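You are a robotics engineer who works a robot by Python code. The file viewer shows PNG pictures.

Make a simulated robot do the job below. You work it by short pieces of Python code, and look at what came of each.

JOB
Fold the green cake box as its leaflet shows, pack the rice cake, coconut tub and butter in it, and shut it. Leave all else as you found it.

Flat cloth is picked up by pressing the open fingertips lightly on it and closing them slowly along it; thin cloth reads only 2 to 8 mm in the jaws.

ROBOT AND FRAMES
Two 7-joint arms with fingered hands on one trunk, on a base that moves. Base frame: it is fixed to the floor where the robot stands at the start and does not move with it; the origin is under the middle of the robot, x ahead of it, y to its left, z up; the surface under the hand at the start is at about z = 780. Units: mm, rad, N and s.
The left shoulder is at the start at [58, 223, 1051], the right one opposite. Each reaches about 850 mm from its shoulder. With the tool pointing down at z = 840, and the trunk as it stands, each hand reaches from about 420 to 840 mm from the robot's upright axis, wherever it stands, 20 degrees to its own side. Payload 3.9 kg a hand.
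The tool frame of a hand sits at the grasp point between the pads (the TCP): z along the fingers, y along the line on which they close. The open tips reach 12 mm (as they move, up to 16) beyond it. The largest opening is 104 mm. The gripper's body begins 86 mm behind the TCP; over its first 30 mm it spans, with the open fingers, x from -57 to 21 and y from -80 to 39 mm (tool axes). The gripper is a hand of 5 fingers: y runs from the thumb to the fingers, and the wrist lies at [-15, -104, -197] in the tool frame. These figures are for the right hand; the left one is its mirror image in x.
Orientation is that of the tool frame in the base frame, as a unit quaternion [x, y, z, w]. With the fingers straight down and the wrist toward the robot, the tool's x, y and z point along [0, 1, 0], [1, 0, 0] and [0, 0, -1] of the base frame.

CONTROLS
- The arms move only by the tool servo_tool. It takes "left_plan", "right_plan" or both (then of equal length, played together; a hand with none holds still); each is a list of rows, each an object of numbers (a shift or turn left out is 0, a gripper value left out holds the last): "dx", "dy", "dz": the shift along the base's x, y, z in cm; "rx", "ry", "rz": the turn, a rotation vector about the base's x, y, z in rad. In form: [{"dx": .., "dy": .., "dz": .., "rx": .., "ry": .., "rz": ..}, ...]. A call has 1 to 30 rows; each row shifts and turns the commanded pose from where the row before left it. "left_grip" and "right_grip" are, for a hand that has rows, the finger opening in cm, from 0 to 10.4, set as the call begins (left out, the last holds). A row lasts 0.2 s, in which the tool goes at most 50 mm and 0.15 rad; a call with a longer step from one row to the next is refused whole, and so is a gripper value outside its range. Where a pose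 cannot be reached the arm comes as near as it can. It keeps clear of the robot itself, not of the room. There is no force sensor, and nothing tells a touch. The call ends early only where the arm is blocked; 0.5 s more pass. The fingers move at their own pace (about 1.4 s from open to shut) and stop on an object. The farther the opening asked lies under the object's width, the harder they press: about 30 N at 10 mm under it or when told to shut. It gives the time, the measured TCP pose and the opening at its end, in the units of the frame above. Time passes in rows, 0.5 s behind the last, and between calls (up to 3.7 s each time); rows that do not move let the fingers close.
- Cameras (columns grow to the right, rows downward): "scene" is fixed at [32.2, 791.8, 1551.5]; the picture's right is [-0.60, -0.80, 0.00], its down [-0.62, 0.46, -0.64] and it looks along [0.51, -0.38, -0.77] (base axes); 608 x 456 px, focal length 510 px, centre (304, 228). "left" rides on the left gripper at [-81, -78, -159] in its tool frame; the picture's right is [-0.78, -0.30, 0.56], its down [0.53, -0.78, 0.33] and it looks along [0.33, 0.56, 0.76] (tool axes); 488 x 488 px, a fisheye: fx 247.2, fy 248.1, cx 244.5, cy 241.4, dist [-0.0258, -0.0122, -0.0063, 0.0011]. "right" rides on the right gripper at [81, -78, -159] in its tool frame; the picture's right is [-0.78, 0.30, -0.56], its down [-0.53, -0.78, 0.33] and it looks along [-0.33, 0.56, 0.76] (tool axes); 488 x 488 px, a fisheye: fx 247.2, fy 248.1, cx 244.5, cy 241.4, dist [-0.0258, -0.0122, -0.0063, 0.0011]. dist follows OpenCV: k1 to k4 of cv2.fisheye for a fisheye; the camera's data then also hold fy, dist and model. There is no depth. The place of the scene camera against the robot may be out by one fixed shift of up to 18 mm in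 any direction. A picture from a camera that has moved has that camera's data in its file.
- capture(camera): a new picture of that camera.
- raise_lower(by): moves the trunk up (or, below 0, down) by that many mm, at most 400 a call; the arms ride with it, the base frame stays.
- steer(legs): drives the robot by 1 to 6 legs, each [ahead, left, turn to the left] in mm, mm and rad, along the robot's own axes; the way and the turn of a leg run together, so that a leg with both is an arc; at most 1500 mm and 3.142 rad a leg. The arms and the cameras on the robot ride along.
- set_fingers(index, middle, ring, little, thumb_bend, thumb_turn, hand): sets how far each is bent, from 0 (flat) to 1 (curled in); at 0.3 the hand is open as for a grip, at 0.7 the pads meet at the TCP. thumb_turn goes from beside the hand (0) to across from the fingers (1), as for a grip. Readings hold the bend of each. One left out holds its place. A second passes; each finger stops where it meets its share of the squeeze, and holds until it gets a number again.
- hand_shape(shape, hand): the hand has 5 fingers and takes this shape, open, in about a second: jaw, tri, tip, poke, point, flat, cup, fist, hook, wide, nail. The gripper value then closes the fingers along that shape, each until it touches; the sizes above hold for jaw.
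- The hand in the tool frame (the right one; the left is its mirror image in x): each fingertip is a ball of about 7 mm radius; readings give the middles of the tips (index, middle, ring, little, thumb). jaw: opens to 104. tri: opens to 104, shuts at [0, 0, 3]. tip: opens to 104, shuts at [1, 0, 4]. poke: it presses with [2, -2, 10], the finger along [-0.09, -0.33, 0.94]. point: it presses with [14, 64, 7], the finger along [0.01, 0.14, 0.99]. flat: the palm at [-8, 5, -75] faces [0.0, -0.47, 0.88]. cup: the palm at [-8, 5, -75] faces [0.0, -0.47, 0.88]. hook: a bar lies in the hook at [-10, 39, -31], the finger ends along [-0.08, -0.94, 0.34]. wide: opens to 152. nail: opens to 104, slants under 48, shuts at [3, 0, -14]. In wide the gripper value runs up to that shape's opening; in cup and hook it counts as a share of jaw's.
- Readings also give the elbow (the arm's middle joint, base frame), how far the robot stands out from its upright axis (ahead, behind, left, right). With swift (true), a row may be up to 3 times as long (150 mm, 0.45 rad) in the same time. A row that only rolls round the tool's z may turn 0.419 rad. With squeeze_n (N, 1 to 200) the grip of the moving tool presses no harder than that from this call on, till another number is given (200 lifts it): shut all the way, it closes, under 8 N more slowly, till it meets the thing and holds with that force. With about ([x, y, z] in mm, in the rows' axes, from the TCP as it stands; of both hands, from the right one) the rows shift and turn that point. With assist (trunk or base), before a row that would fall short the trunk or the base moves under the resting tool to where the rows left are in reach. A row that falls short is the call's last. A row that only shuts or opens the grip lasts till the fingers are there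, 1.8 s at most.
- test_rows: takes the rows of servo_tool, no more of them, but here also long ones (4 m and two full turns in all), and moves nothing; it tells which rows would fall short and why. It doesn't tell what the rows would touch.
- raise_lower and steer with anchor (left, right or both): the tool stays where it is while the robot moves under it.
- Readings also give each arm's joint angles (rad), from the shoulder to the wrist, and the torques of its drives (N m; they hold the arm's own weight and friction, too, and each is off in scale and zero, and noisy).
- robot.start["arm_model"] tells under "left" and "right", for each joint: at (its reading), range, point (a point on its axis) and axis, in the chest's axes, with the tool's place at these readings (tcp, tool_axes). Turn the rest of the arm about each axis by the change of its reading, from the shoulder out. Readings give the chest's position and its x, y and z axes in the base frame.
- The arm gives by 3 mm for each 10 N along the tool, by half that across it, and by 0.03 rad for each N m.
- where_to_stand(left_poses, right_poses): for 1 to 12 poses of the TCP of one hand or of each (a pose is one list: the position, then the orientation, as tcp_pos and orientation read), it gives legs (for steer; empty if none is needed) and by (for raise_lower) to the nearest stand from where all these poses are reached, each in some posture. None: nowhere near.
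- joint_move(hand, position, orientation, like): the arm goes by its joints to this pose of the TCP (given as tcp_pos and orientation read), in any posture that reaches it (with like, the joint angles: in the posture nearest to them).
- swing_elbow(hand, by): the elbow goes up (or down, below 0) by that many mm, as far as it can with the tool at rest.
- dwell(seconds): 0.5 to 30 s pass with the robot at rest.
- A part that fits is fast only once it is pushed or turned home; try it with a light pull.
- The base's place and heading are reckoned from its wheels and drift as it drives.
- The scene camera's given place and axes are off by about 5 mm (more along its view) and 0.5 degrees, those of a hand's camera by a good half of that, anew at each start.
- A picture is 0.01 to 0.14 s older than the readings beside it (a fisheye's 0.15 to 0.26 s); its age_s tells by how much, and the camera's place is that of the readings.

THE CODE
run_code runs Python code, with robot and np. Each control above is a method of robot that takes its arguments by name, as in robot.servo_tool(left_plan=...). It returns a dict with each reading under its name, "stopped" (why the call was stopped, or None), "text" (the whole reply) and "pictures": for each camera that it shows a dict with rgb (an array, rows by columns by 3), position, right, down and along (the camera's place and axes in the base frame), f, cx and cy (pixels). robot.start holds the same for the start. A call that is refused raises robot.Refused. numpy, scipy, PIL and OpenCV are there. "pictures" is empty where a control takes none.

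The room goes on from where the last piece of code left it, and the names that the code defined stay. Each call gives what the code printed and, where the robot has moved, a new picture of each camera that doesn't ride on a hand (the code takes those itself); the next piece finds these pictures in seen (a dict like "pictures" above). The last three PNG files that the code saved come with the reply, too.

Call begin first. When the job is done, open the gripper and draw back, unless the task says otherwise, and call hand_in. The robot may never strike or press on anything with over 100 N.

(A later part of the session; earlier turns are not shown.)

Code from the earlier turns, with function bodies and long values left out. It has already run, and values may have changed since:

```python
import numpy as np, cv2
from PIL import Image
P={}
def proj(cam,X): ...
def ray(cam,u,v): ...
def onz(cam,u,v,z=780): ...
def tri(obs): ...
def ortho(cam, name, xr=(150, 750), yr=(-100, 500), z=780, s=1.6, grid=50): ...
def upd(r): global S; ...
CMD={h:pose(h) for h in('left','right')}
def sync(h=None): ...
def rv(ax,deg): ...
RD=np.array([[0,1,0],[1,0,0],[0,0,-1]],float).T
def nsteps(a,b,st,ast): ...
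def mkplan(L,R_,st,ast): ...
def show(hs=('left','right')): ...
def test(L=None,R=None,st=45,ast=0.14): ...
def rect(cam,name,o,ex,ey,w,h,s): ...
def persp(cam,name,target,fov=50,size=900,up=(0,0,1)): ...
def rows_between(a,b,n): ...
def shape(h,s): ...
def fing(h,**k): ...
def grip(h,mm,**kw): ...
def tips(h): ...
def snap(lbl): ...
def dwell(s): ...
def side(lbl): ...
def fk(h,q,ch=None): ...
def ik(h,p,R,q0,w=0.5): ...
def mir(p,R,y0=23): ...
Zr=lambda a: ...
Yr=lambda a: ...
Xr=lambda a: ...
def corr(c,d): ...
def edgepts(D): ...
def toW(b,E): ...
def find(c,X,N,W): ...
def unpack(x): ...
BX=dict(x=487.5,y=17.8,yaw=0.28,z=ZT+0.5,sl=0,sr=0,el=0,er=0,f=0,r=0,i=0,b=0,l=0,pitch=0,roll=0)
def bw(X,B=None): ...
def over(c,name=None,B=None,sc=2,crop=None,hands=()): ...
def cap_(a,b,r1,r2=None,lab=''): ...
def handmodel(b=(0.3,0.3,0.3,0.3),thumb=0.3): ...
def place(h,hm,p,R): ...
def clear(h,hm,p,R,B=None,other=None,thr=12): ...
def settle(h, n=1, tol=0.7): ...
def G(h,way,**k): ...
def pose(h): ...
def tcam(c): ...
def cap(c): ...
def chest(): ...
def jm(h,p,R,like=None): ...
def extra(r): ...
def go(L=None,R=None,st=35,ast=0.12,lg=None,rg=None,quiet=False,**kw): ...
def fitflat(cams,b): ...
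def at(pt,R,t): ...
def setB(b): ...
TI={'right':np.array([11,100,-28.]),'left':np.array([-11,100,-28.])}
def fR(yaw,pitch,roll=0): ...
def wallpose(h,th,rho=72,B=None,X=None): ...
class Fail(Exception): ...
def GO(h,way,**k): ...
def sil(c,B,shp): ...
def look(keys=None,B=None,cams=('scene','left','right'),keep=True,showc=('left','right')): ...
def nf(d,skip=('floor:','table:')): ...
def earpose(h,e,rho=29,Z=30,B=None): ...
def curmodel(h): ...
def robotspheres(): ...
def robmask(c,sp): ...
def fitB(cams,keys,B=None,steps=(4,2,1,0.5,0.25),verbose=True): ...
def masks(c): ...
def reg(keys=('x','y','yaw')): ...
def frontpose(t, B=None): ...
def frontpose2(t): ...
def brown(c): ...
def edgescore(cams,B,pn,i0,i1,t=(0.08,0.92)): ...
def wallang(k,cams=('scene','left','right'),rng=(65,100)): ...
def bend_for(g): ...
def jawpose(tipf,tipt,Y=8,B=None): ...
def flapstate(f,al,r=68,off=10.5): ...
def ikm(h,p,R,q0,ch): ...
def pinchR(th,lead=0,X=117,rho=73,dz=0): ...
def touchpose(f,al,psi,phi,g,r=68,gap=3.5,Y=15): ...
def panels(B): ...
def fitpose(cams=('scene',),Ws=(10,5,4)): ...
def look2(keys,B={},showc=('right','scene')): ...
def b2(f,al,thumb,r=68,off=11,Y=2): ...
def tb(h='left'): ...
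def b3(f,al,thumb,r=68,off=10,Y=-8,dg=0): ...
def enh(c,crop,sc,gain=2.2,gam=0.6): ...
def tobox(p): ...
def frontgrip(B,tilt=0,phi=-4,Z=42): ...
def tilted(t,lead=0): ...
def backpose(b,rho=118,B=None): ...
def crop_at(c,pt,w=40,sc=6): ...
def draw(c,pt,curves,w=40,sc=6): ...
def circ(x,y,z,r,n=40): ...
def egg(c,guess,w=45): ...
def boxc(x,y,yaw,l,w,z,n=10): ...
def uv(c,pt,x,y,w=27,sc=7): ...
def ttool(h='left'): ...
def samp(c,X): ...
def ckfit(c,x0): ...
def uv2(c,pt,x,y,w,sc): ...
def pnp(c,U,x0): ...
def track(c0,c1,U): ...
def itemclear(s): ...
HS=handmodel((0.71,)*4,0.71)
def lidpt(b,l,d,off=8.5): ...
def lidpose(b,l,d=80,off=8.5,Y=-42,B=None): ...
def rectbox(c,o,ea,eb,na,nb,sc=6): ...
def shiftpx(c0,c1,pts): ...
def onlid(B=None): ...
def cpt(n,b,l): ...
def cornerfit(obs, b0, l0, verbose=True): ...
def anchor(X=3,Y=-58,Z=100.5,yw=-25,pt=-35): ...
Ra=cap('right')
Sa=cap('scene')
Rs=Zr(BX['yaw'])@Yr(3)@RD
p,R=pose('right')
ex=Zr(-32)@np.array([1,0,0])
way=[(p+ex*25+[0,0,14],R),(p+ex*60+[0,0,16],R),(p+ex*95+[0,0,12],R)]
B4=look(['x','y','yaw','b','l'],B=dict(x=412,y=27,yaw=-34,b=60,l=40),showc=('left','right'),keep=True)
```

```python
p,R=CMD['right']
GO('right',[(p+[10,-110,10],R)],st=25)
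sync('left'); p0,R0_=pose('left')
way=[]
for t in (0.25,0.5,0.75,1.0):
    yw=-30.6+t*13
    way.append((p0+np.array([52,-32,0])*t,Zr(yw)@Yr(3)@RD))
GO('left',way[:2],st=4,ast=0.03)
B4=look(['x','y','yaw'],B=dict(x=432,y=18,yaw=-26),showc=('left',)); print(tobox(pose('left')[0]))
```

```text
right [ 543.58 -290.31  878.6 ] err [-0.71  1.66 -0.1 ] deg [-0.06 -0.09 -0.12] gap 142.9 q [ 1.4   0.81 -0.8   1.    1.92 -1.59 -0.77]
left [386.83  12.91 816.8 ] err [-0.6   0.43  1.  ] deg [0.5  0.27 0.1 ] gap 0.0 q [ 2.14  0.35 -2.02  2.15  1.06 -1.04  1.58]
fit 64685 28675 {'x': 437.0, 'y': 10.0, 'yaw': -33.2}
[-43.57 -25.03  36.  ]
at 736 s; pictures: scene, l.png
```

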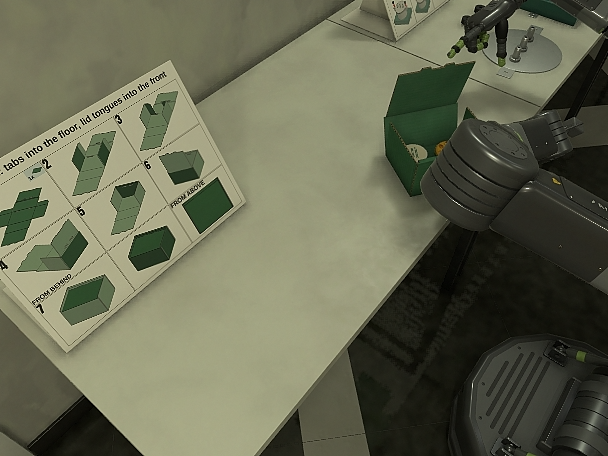

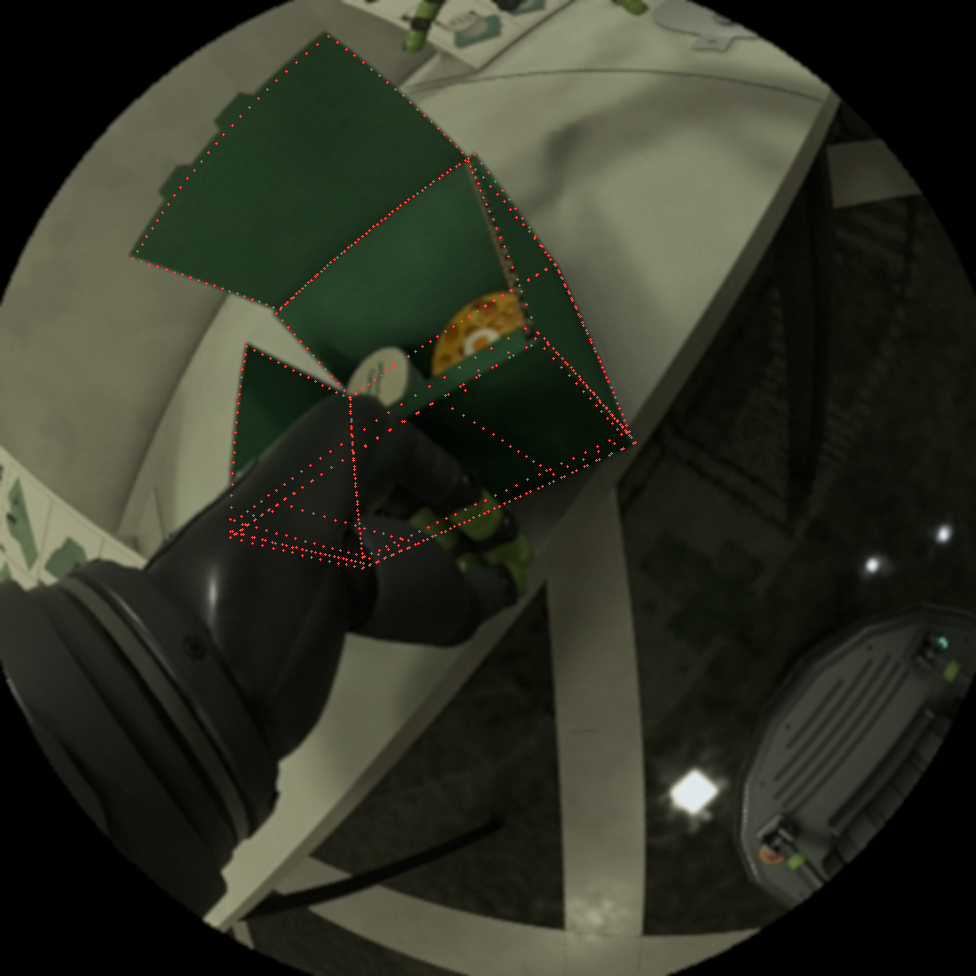

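```python
Rs=Zr(-18)@Yr(3)@RD
sync('left'); p,R=pose('left')
GO('left',[(bw([-52,-28,36]),R),(bw([-54,-68,36]),Rs)],st=10,ast=0.06); settle('left')
print(clear('left',HS,*pose('left'),thr=20))
p,R=CMD['left']; d=Zr(-25)@np.array([1,0,0])
GO('left',[(p+d*34,Rs)],st=4)
B4=look(['x','y','yaw'],B=dict(x=450,y=5,yaw=-24),showc=('left',)); print(tobox(pose('left')[0]))
```

```text
left [354.59 -19.07 815.6 ] err [ 0.01 -1.74 -1.2 ] deg [-0.12 -0.3  -0.22] gap 0.0 q [ 2.13  0.21 -1.97  2.18  1.06 -1.18  1.82]
{'f:index': 8, 'r:index': 8, 'er:index': 11, 'f:middle': 13, 'r:middle': 13, 'i:index': 15, 'er:middle': 16, 'f:ring': 18, 'r:ring': 18, 'sr:index': 20, 'f:palm': 20, 'r:palm': 20, 'i:middle': 20}
left [385.71 -31.11 818.5 ] err [0.31 0.59 1.7 ] deg [0.23 0.02 0.1 ] gap 0.0 q [ 2.11  0.19 -1.96  2.05  1.1  -1.15  1.72]
fit 52531 22717 {'x': 450.5, 'y': -2.0, 'yaw': -28.8}
[-42.75 -56.72  37.7 ]
at 741 s; pictures: scene, l.png
```

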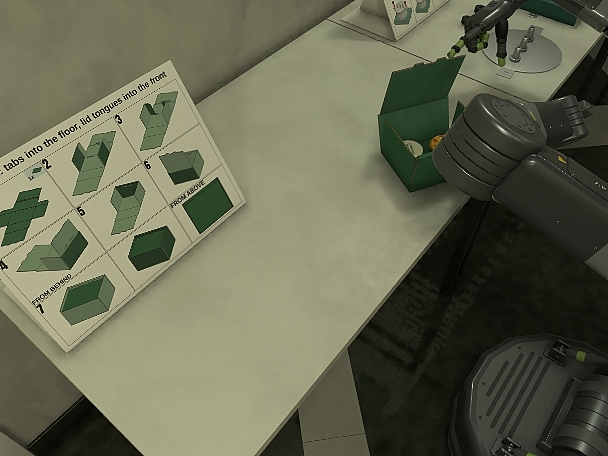

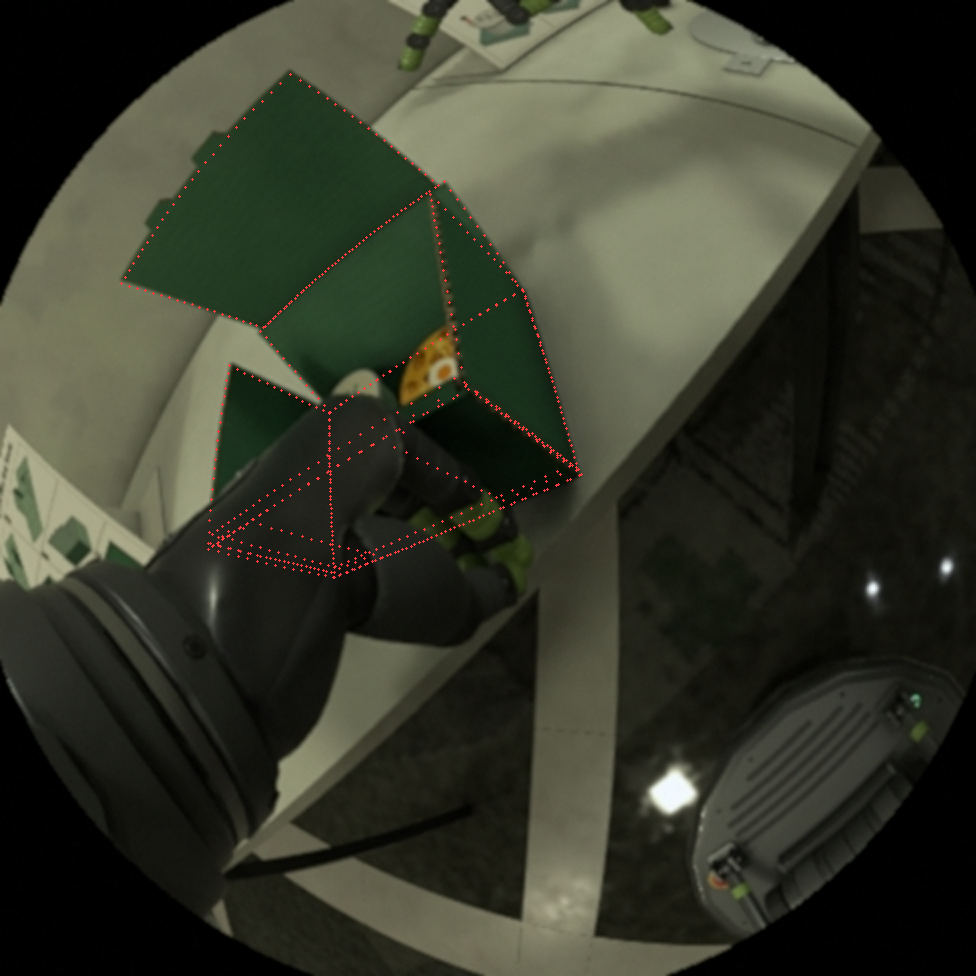

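```python
sync('left'); p,R=pose('left'); ey=Zr(-29)@np.array([0,1,0]); ex=Zr(-29)@np.array([1,0,0])
GO('left',[(p-ex*5,R),(p-ex*5-ey*10,R)],st=6)
p,R=CMD['left']; d=Zr(-32)@np.array([1,0,0])
GO('left',[(p+d*32,Rs)],st=4)
p,R=CMD['left']
GO('left',[(p-ex*30,Rs),(p-ex*30+ey*30+[0,0,110],Rs)],st=20)
B4=look(['x','y','yaw','b','l'],B=dict(x=468,y=-14,yaw=-22),showc=('left','right')); 
over(P['scene'],'s.png',B4,sc=4,crop=(340,30,520,220))
```

```text
left [376.65 -38.14 815.9 ] err [ 0.16 -0.71 -2.6 ] deg [-0.    0.   -0.16] gap 0.0 q [ 2.1   0.17 -1.95  2.06  1.09 -1.17  1.75]
left [403.   -53.63 817.6 ] err [-0.63  0.76 -0.9 ] deg [0.02 0.16 0.11] gap 0.0 q [ 2.08  0.13 -1.96  1.94  1.12 -1.12  1.67]
left [393.9  -15.11 927.7 ] err [ 1.97 -1.5  -0.8 ] deg [-0.02  0.01  0.27] gap 0.0 q [ 2.31  0.31 -1.81  2.02  1.41 -1.19  1.48]
fit 32528 26041 {'x': 467.5, 'y': -19.0, 'yaw': -22.8, 'b': 63.0, 'l': 40.5}
at 746 s; pictures: scene, l.png, r.png, s.png
```

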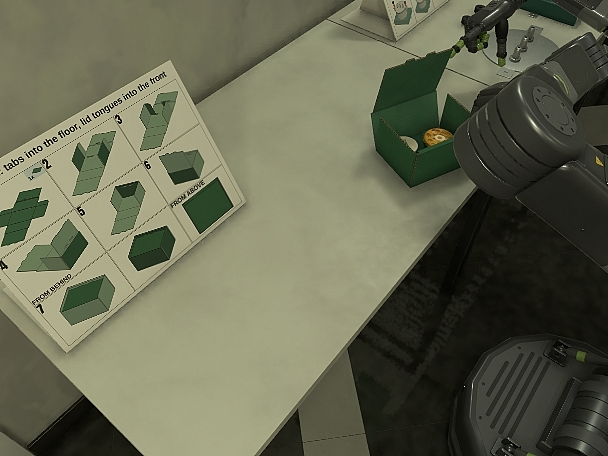

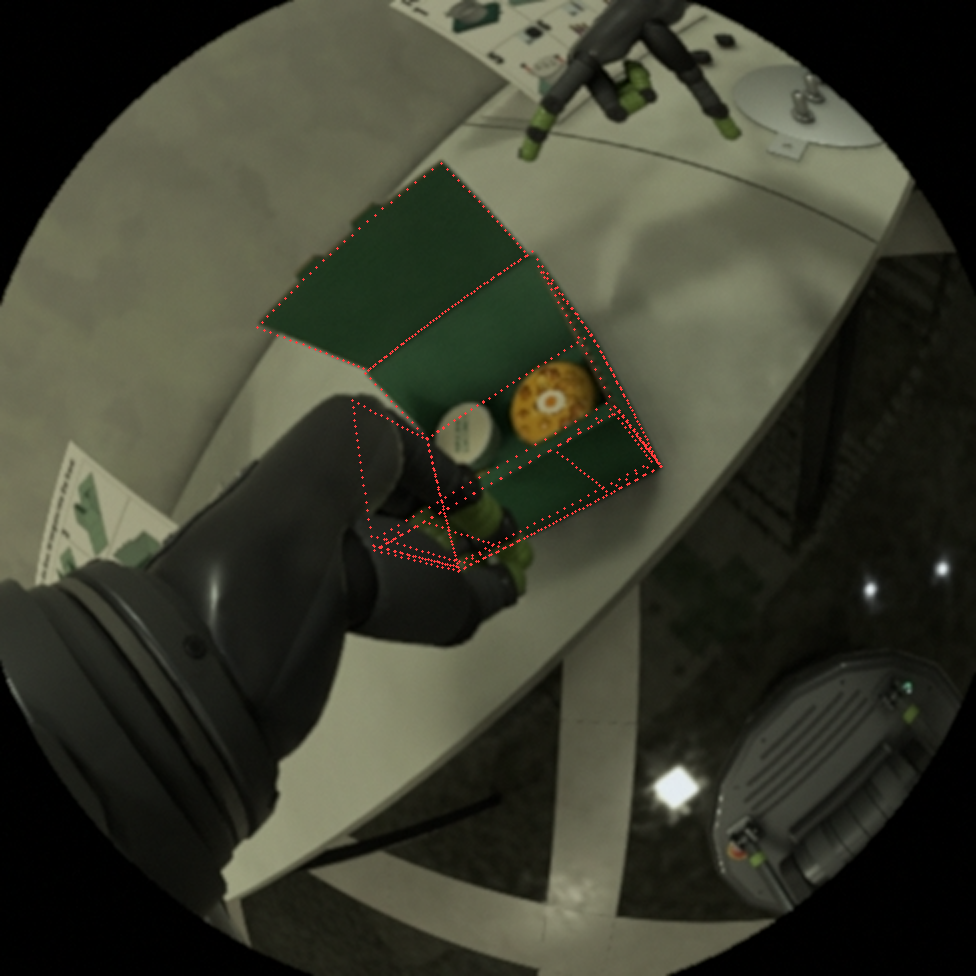

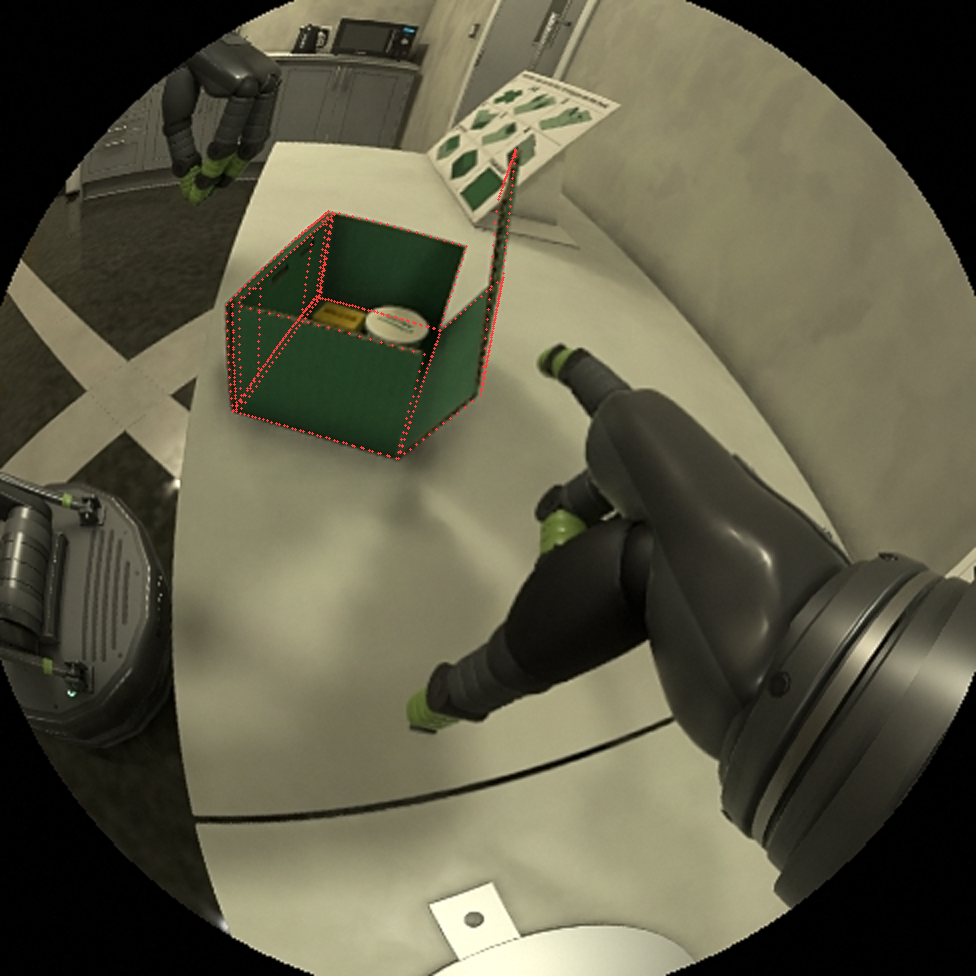

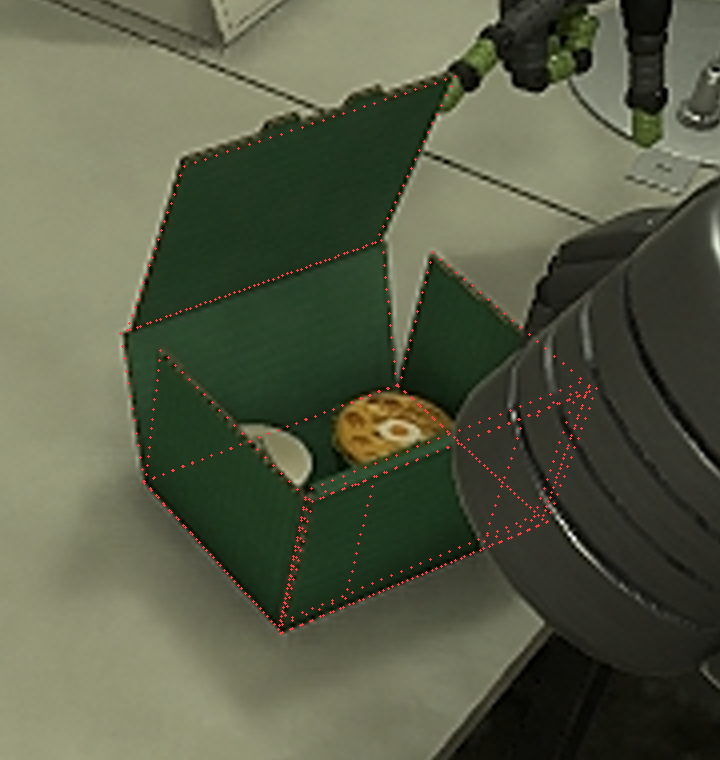

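```python
def spacer(X=139,Y=-66,Z=63): return at(bw([X,Y,Z]),Zr(BX['yaw'])@fR(90,15,40),TI['right'])
HRt=handmodel((0,1,1,1),'tuck')
HLo=handmodel((0.32,)*4,0.32); TLo=np.array([0,57.5,4])
def presspose(b,l,d=95,off=8.5,Y=-58,pt=0):
    q=lidpt(b,l,d,off); return at(bw([q[0],Y,q[1]]),Zr(BX['yaw'])@Yr(pt)@RD,TLo)
print(clear('right',HRt,*spacer(),thr=30))
for b,l in ((63,40),(77,42),(77,62),(77,82),(77,103)):
    print(b,l,clear('left',HLo,*presspose(b,l),B=dict(BX,b=b,l=l),other=place('right',HRt,*spacer()),thr=14))
test(R=[spacer(141,-130,90),spacer(139,-115),spacer()])
test(L=[presspose(63,40,150,20),presspose(63,40,100,20)]+[presspose(b,l) for b,l in ((77,42),(77,62),(77,82),(77,103))])
shape('right','point'); fing('right',index=0); dwell(1.0); print(ttool('right').tolist())
GO('right',[spacer(150,-140,95),spacer(140,-112)],st=20); settle('right')
B4=look(['x','y','yaw','b','l'],showc=('right',),keep=False); print(tb('right')[0])
```

```text
{'sr:index': 7, 'sr:index_tip': 9, 'b:index_tip': 11, 'b:index': 11, 'l:index': 14, 'l:index_tip': 15, 'sr:thumb_tip': 23, 'table:little': 23, 'table:ring': 24, 'table:little_tip': 24, 'table:ring_tip': 25}
63 40 {'l:index_tip': 0, 'l:middle_tip': 0, 'l:ring_tip': 1, 'l:little_tip': 3, 'l:ring': 4, 'l:middle': 4, 'l:index': 4, 'l:little': 10}
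77 42 {'l:index_tip': 0, 'l:middle_tip': 0, 'l:ring_tip': 2, 'l:little_tip': 8, 'l:middle': 9, 'l:index': 9, 'l:ring': 11}
77 62 {'l:index_tip': 1, 'l:middle_tip': 1, 'l:ring_tip': 3, 'l:little_tip': 12}
77 82 {'l:index_tip': 1, 'l:middle_tip': 1, 'l:ring_tip': 4}
77 103 {'l:index_tip': 2, 'l:middle_tip': 2, 'l:ring_tip': 5}
every row is in reach
right fingertips at the last pose, as now bent (base frame): [[581.0, 8.0, 843.0], [563.0, -100.0, 836.0], [575.0, -109.0, 830.0], [586.0, -114.0, 825.0], [502.0, -116.0, 787.0]]
every row is in reach
left fingertips at the last pose, as now bent (base frame): [[447.0, 30.0, 869.0], [448.0, 48.0, 870.0], [453.0, 64.0, 872.0], [457.0, 79.0, 885.0], [441.0, 38.0, 871.0]]
[[11.6, 98.7, -27.1], [-10.8, -7.0, -57.3], [-24.9, -9.6, -62.1], [-36.6, -9.9, -66.2], [18.0, 30.5, -27.3]]
right [ 484.54 -236.73  799.2 ] err [-0.75 -0.13 -0.32] deg [-0.08 -0.24  0.01] gap 52.9 q [ 1.04  0.91 -0.74  1.26  2.12 -1.35 -0.56]
fit 21408 21375 {'x': 467.8, 'y': -19.0, 'yaw': -22.8, 'b': 63.0, 'l': 40.5}
[ 140.56 -110.86   65.31]
at 752 s; pictures: scene, r.png
```

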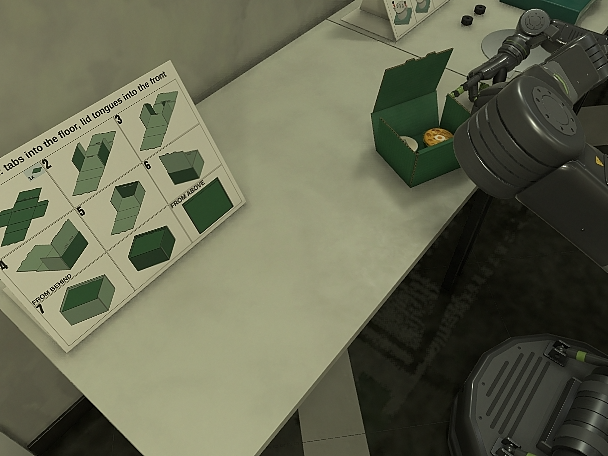

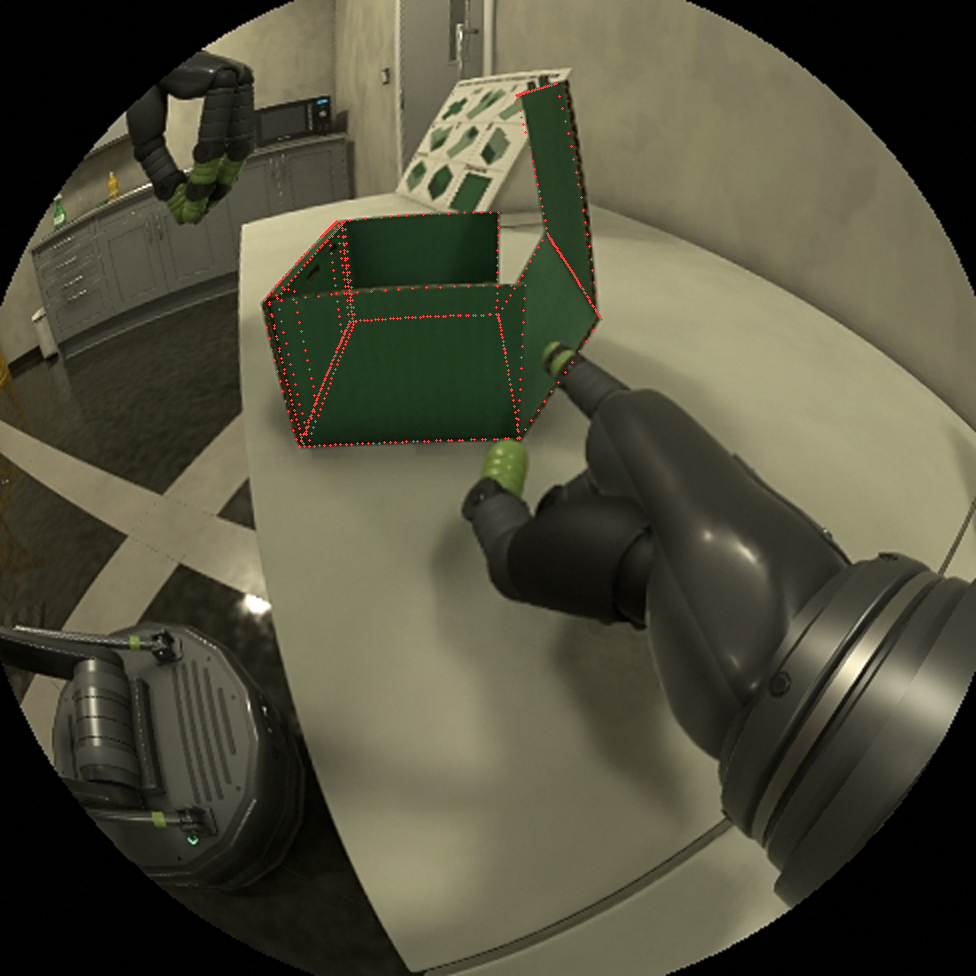

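```python
GO('right',[spacer(138.5,-90),spacer(137.5,-68)],st=8); settle('right'); print(tb('right')[0])
GO('left',[(bw([-20,-50,215]),Zr(BX['yaw'])@RD)],st=30,lg=100); dwell(1.0)
print(ttool('left').tolist())
GO('left',[at(bw([160,-58,225]),Zr(BX['yaw'])@RD,TLo)],st=30)
GO('left',[presspose(63,40.5,102,16)],st=12); settle('left'); print(tb('left'))
B4=look(['x','y','yaw','b','l'],showc=('right','left'),keep=False)
```

```text
right [ 500.41 -193.07  801.  ] err [0.38 2.01 1.48] deg [-0.12 -0.1   0.07] gap 52.9 q [ 1.08  0.84 -0.8   1.28  2.08 -1.28 -0.5 ]
[136.75 -66.8   63.48]
left [429.92 -55.98 993.2 ] err [ 0.24  1.36 -2.6 ] deg [-0.    0.51  0.12] gap 97.3 q [ 2.34  0.22 -1.72  1.77  1.52 -1.19  1.24]
[[-5.6, 56.0, 4.1], [10.8, 56.8, 3.9], [27.2, 58.5, 0.5], [42.9, 56.5, -17.8], [0.8, -58.2, 1.6]]
left [ 537.86 -110.55 1007.5 ] err [-1.65  1.63 -2.3 ] deg [0.05 0.41 0.12] gap 97.5 q [ 2.2  -0.02 -1.71  1.18  1.57 -1.17  0.87]
left [ 538.42 -110.79  960.7 ] err [-0.13  0.99 -1.42] deg [-0.1  0.2  0.2] gap 97.5 q [ 2.13 -0.   -1.75  1.26  1.48 -1.11  0.96]
[[158.27 -64.88 177.17]
 [159.1  -48.48 177.42]
 [160.84 -32.09 180.86]
 [158.88 -16.44 199.21]
 [ 44.08 -58.22 179.72]]
fit 29469 27736 {'x': 467.5, 'y': -18.5, 'yaw': -23.0, 'b': 65.0, 'l': 37.0}
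at 760 s; pictures: scene, r.png, l.png
```

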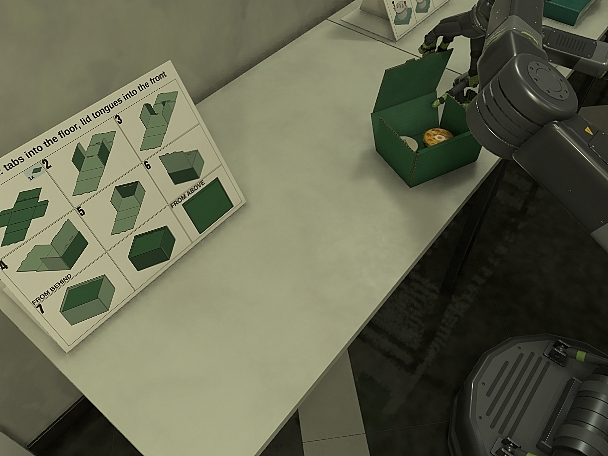

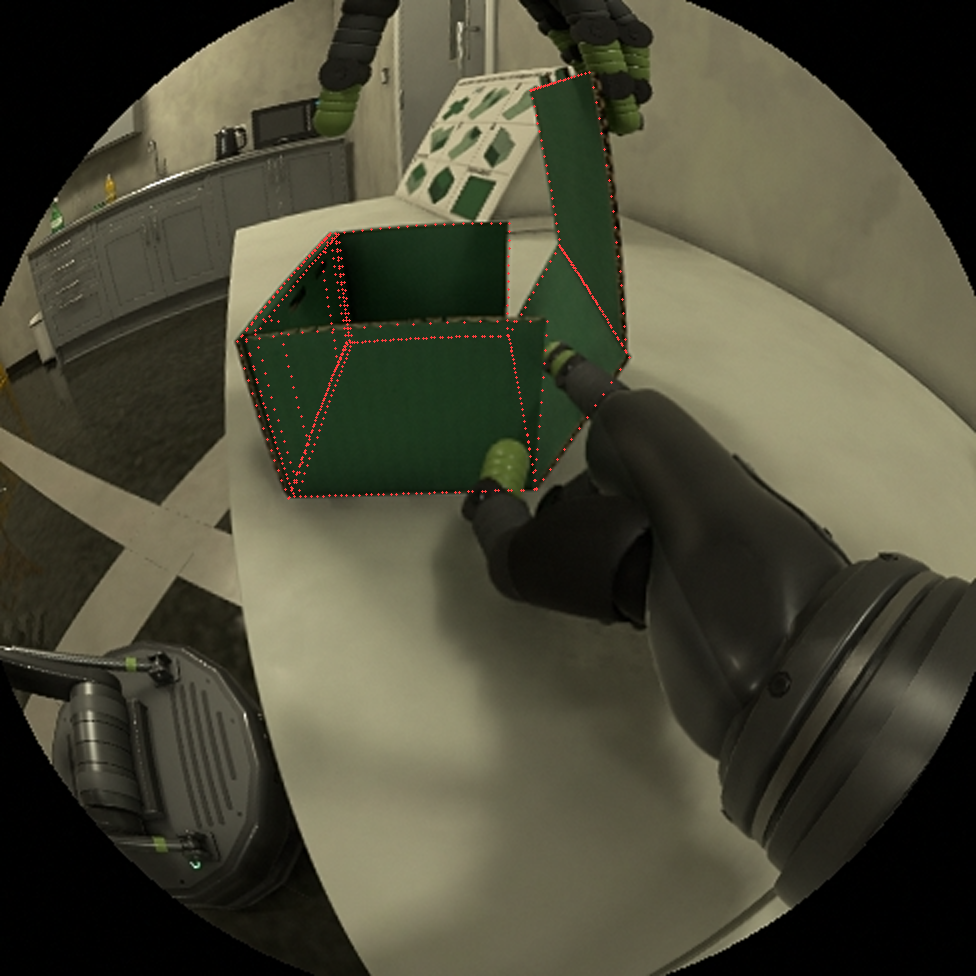

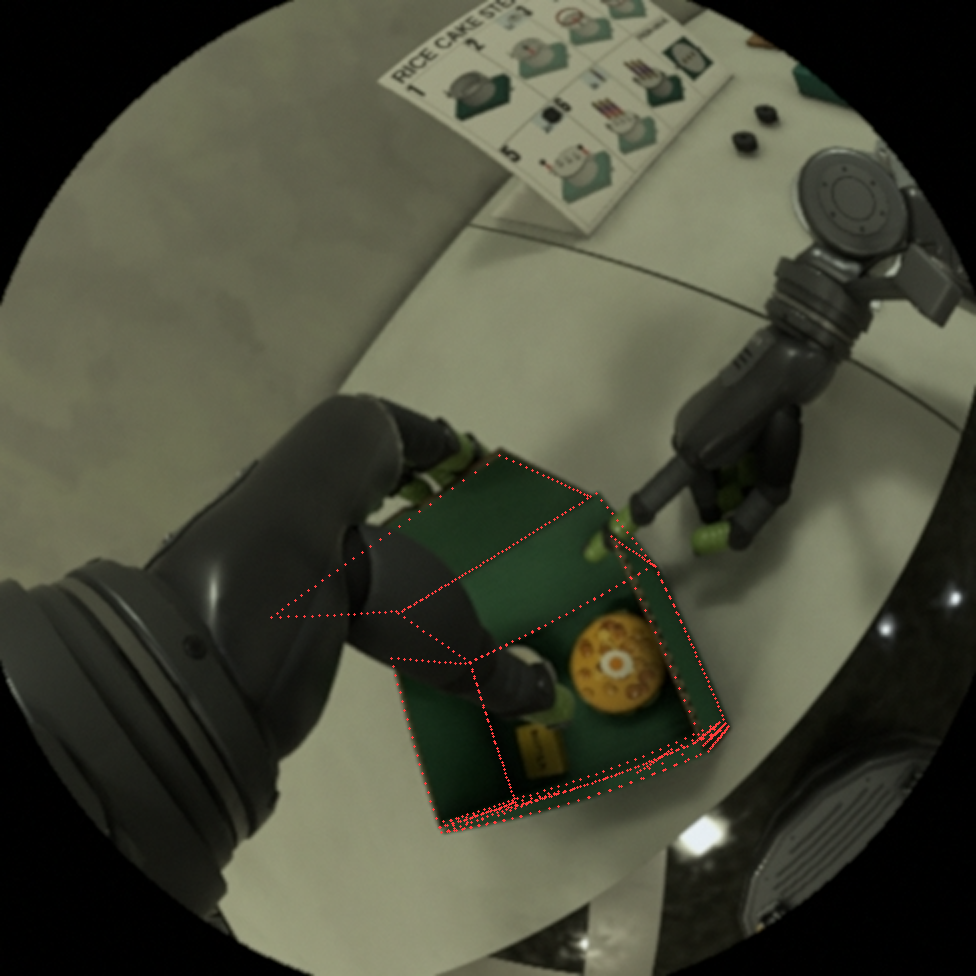

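```python
GO('left',[presspose(b,l,100) for b,l in ((64,39),(70,41),(76,43),(76,51),(76,60))],st=7)
B4=look(['x','y','yaw','b','l'],B=dict(b=76,l=58),showc=('right','left'),keep=False); print(tb('left')[:3],tb('right')[0])
```

```text
left [469.68 -85.1  942.4 ] err [ 0.72 -2.57  1.  ] deg [ 0.15 -0.05 -0.04] gap 97.7 q [ 2.21  0.13 -1.8   1.64  1.41 -1.1   1.23]
fit 31480 26130 {'x': 471.8, 'y': -21.0, 'yaw': -20.9, 'b': 79.5, 'l': 55.0}
[[ 84.82 -66.53 158.67]
 [ 85.04 -49.02 157.52]
 [ 86.15 -32.93 161.16]] [136.42 -67.31  61.38]
at 763 s; pictures: scene, r.png, l.png
```

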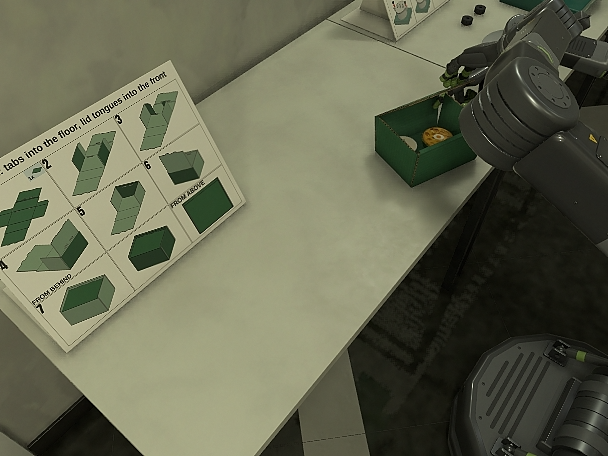

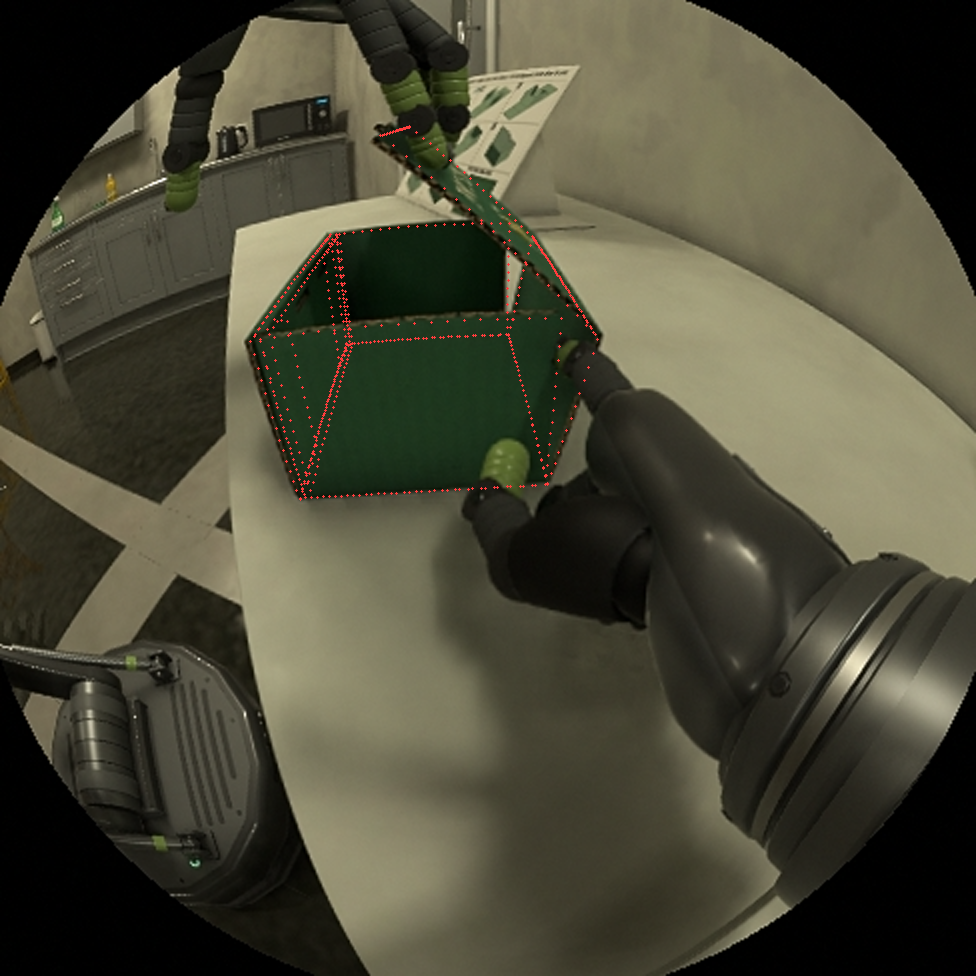

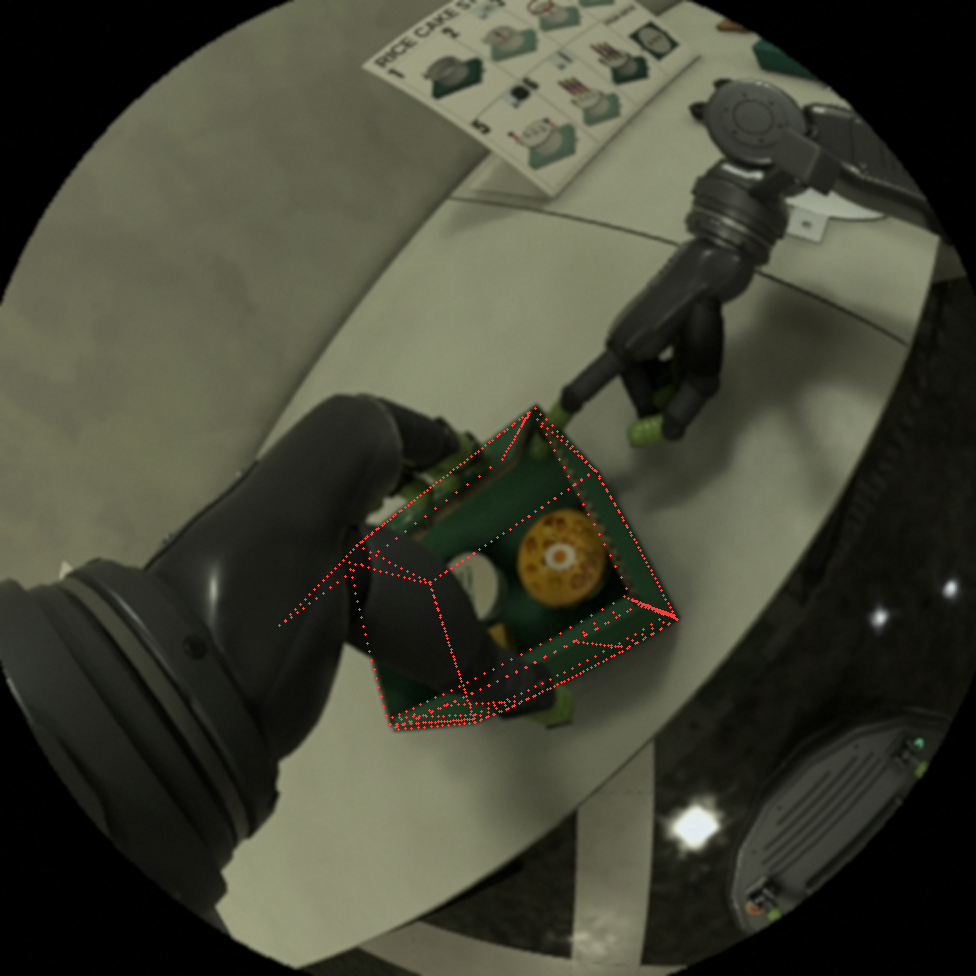

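```python
BX.update(B4)
GO('left',[presspose(79,l,98) for l in (64,72,80,88)],st=7)
B4=look(['x','y','yaw','b','l'],B=dict(b=79,l=87),showc=('right','left'),keep=False); print(tb('left')[:3],tb('right')[0])
over(P['scene'],'s.png',B4,sc=5,crop=(360,70,510,200))
```

```text
left [447.06 -75.37 897.5 ] err [ 1.46 -2.27  0.41] deg [-0.05 -0.15 -0.4 ] gap 101.5 q [ 2.16  0.14 -1.84  1.77  1.28 -1.1   1.41]
fit 24022 23740 {'x': 471.2, 'y': -21.8, 'yaw': -21.3, 'b': 79.0, 'l': 86.8}
[[ 51.89 -66.79 112.56]
 [ 53.32 -49.   112.76]
 [ 55.02 -32.81 116.37]] [126.46 -71.56  61.98]
at 766 s; pictures: scene, r.png, l.png, s.png
```

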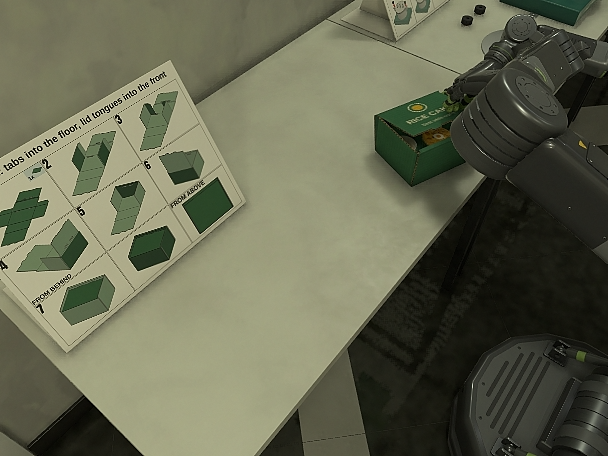

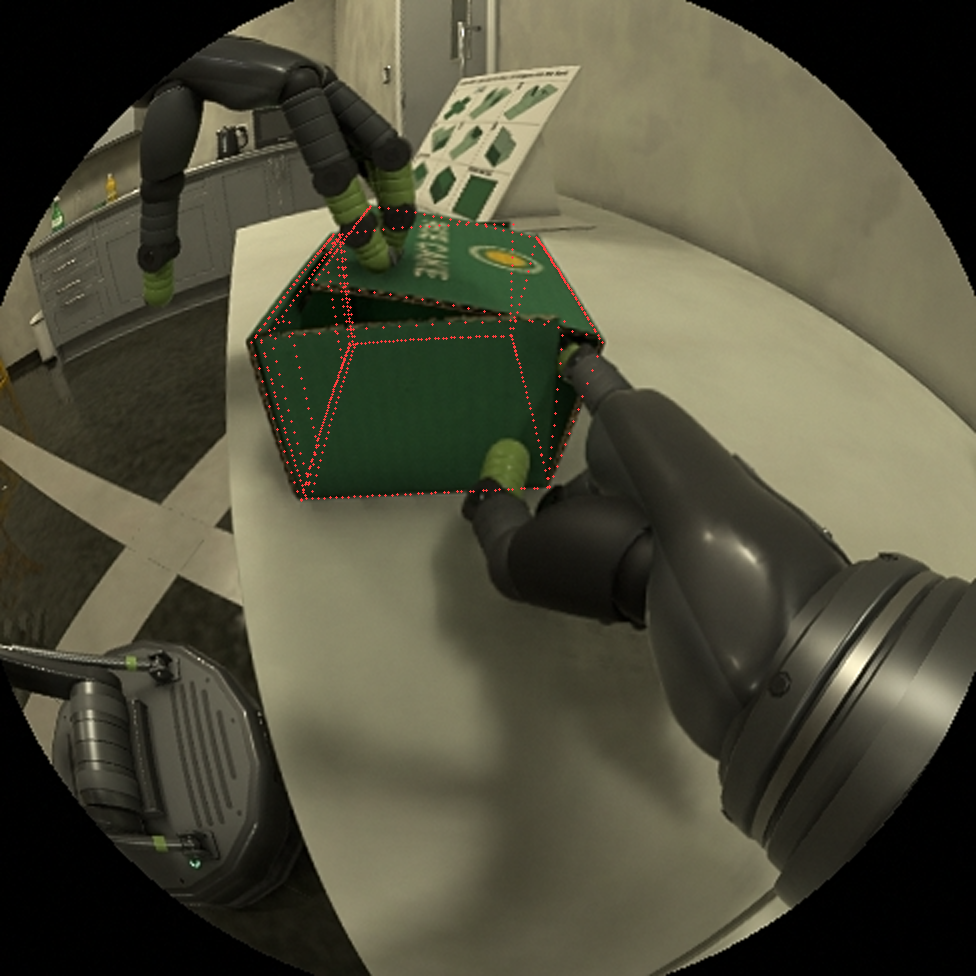

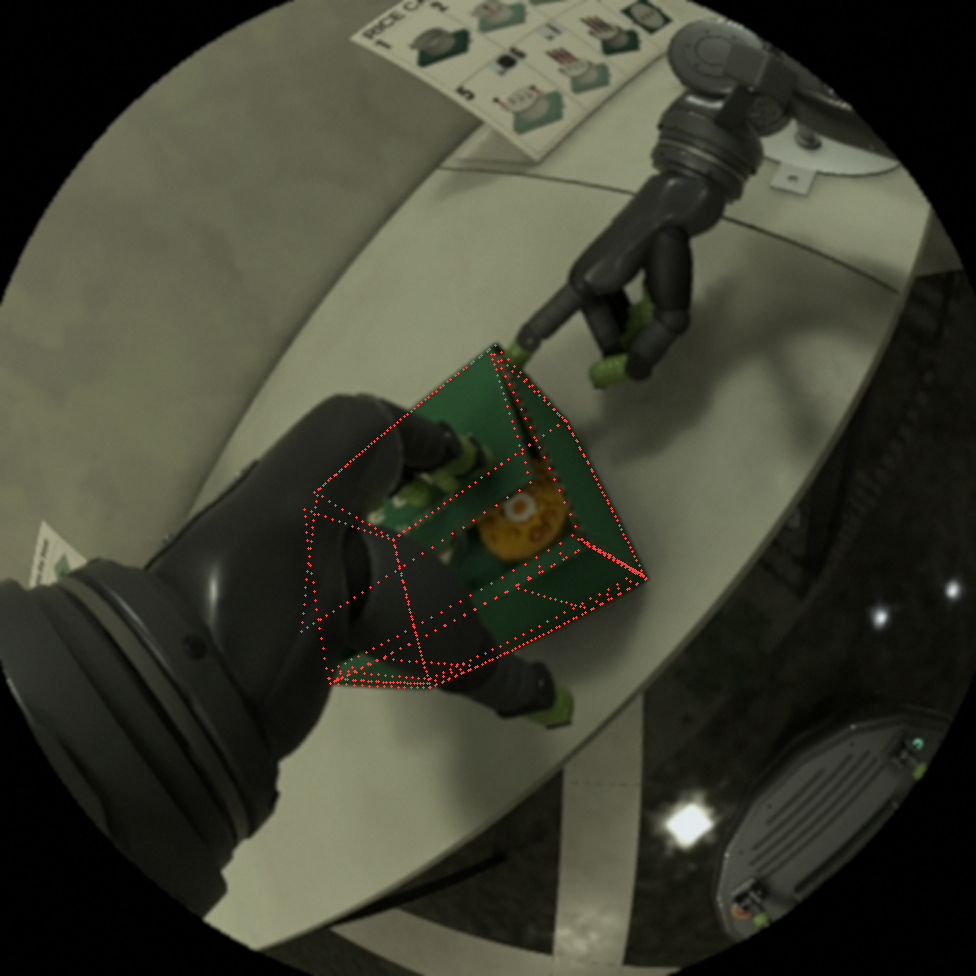

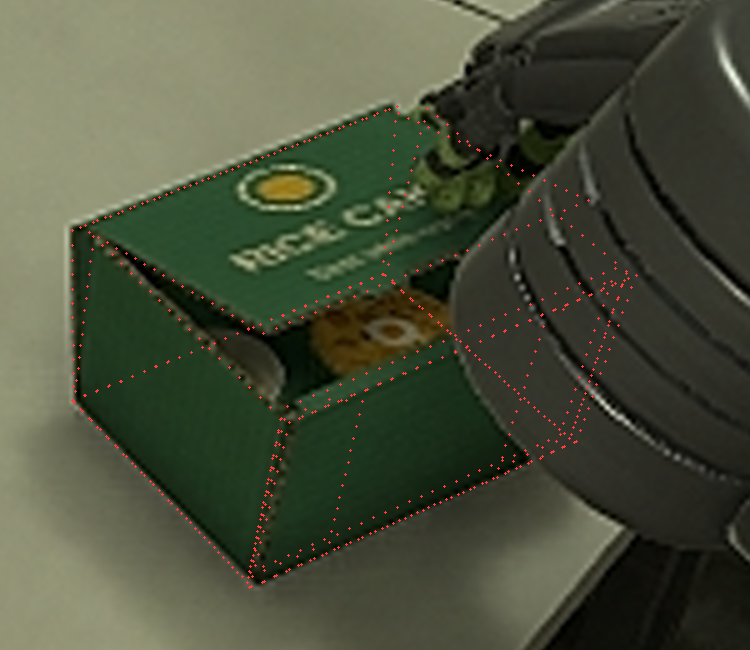

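```python
BX.update(B4)
Rl=Zr(BX['yaw'])@RD
def lp(X,Z,Y=-58): return at(bw([X,Y,Z]),Rl,TLo)
GO('left',[lp(50,106),lp(49,98)],st=4); print(tb('left')[:3])
def views():
    for c in ('scene','left','right'): cap(c)
    Image.fromarray(enh(P['scene'],(365,85,485,195),7)).save('s.png')
    Image.fromarray(enh(P['right'],(110,85,320,260),5)).save('r.png')
    Image.fromarray(enh(P['left'],(140,130,350,360),4)).save('l.png')
views()
```

```text
left [444.34 -73.46 882.2 ] err [ 2.08 -0.76 -0.6 ] deg [-0.1  -0.05 -0.33] gap 100.7 q [ 2.14  0.14 -1.86  1.8   1.23 -1.09  1.44]
[[ 49.28 -65.08  97.19]
 [ 50.68 -47.28  97.37]
 [ 52.37 -31.09 100.95]]
at 768 s; pictures: scene, s.png, r.png, l.png
```

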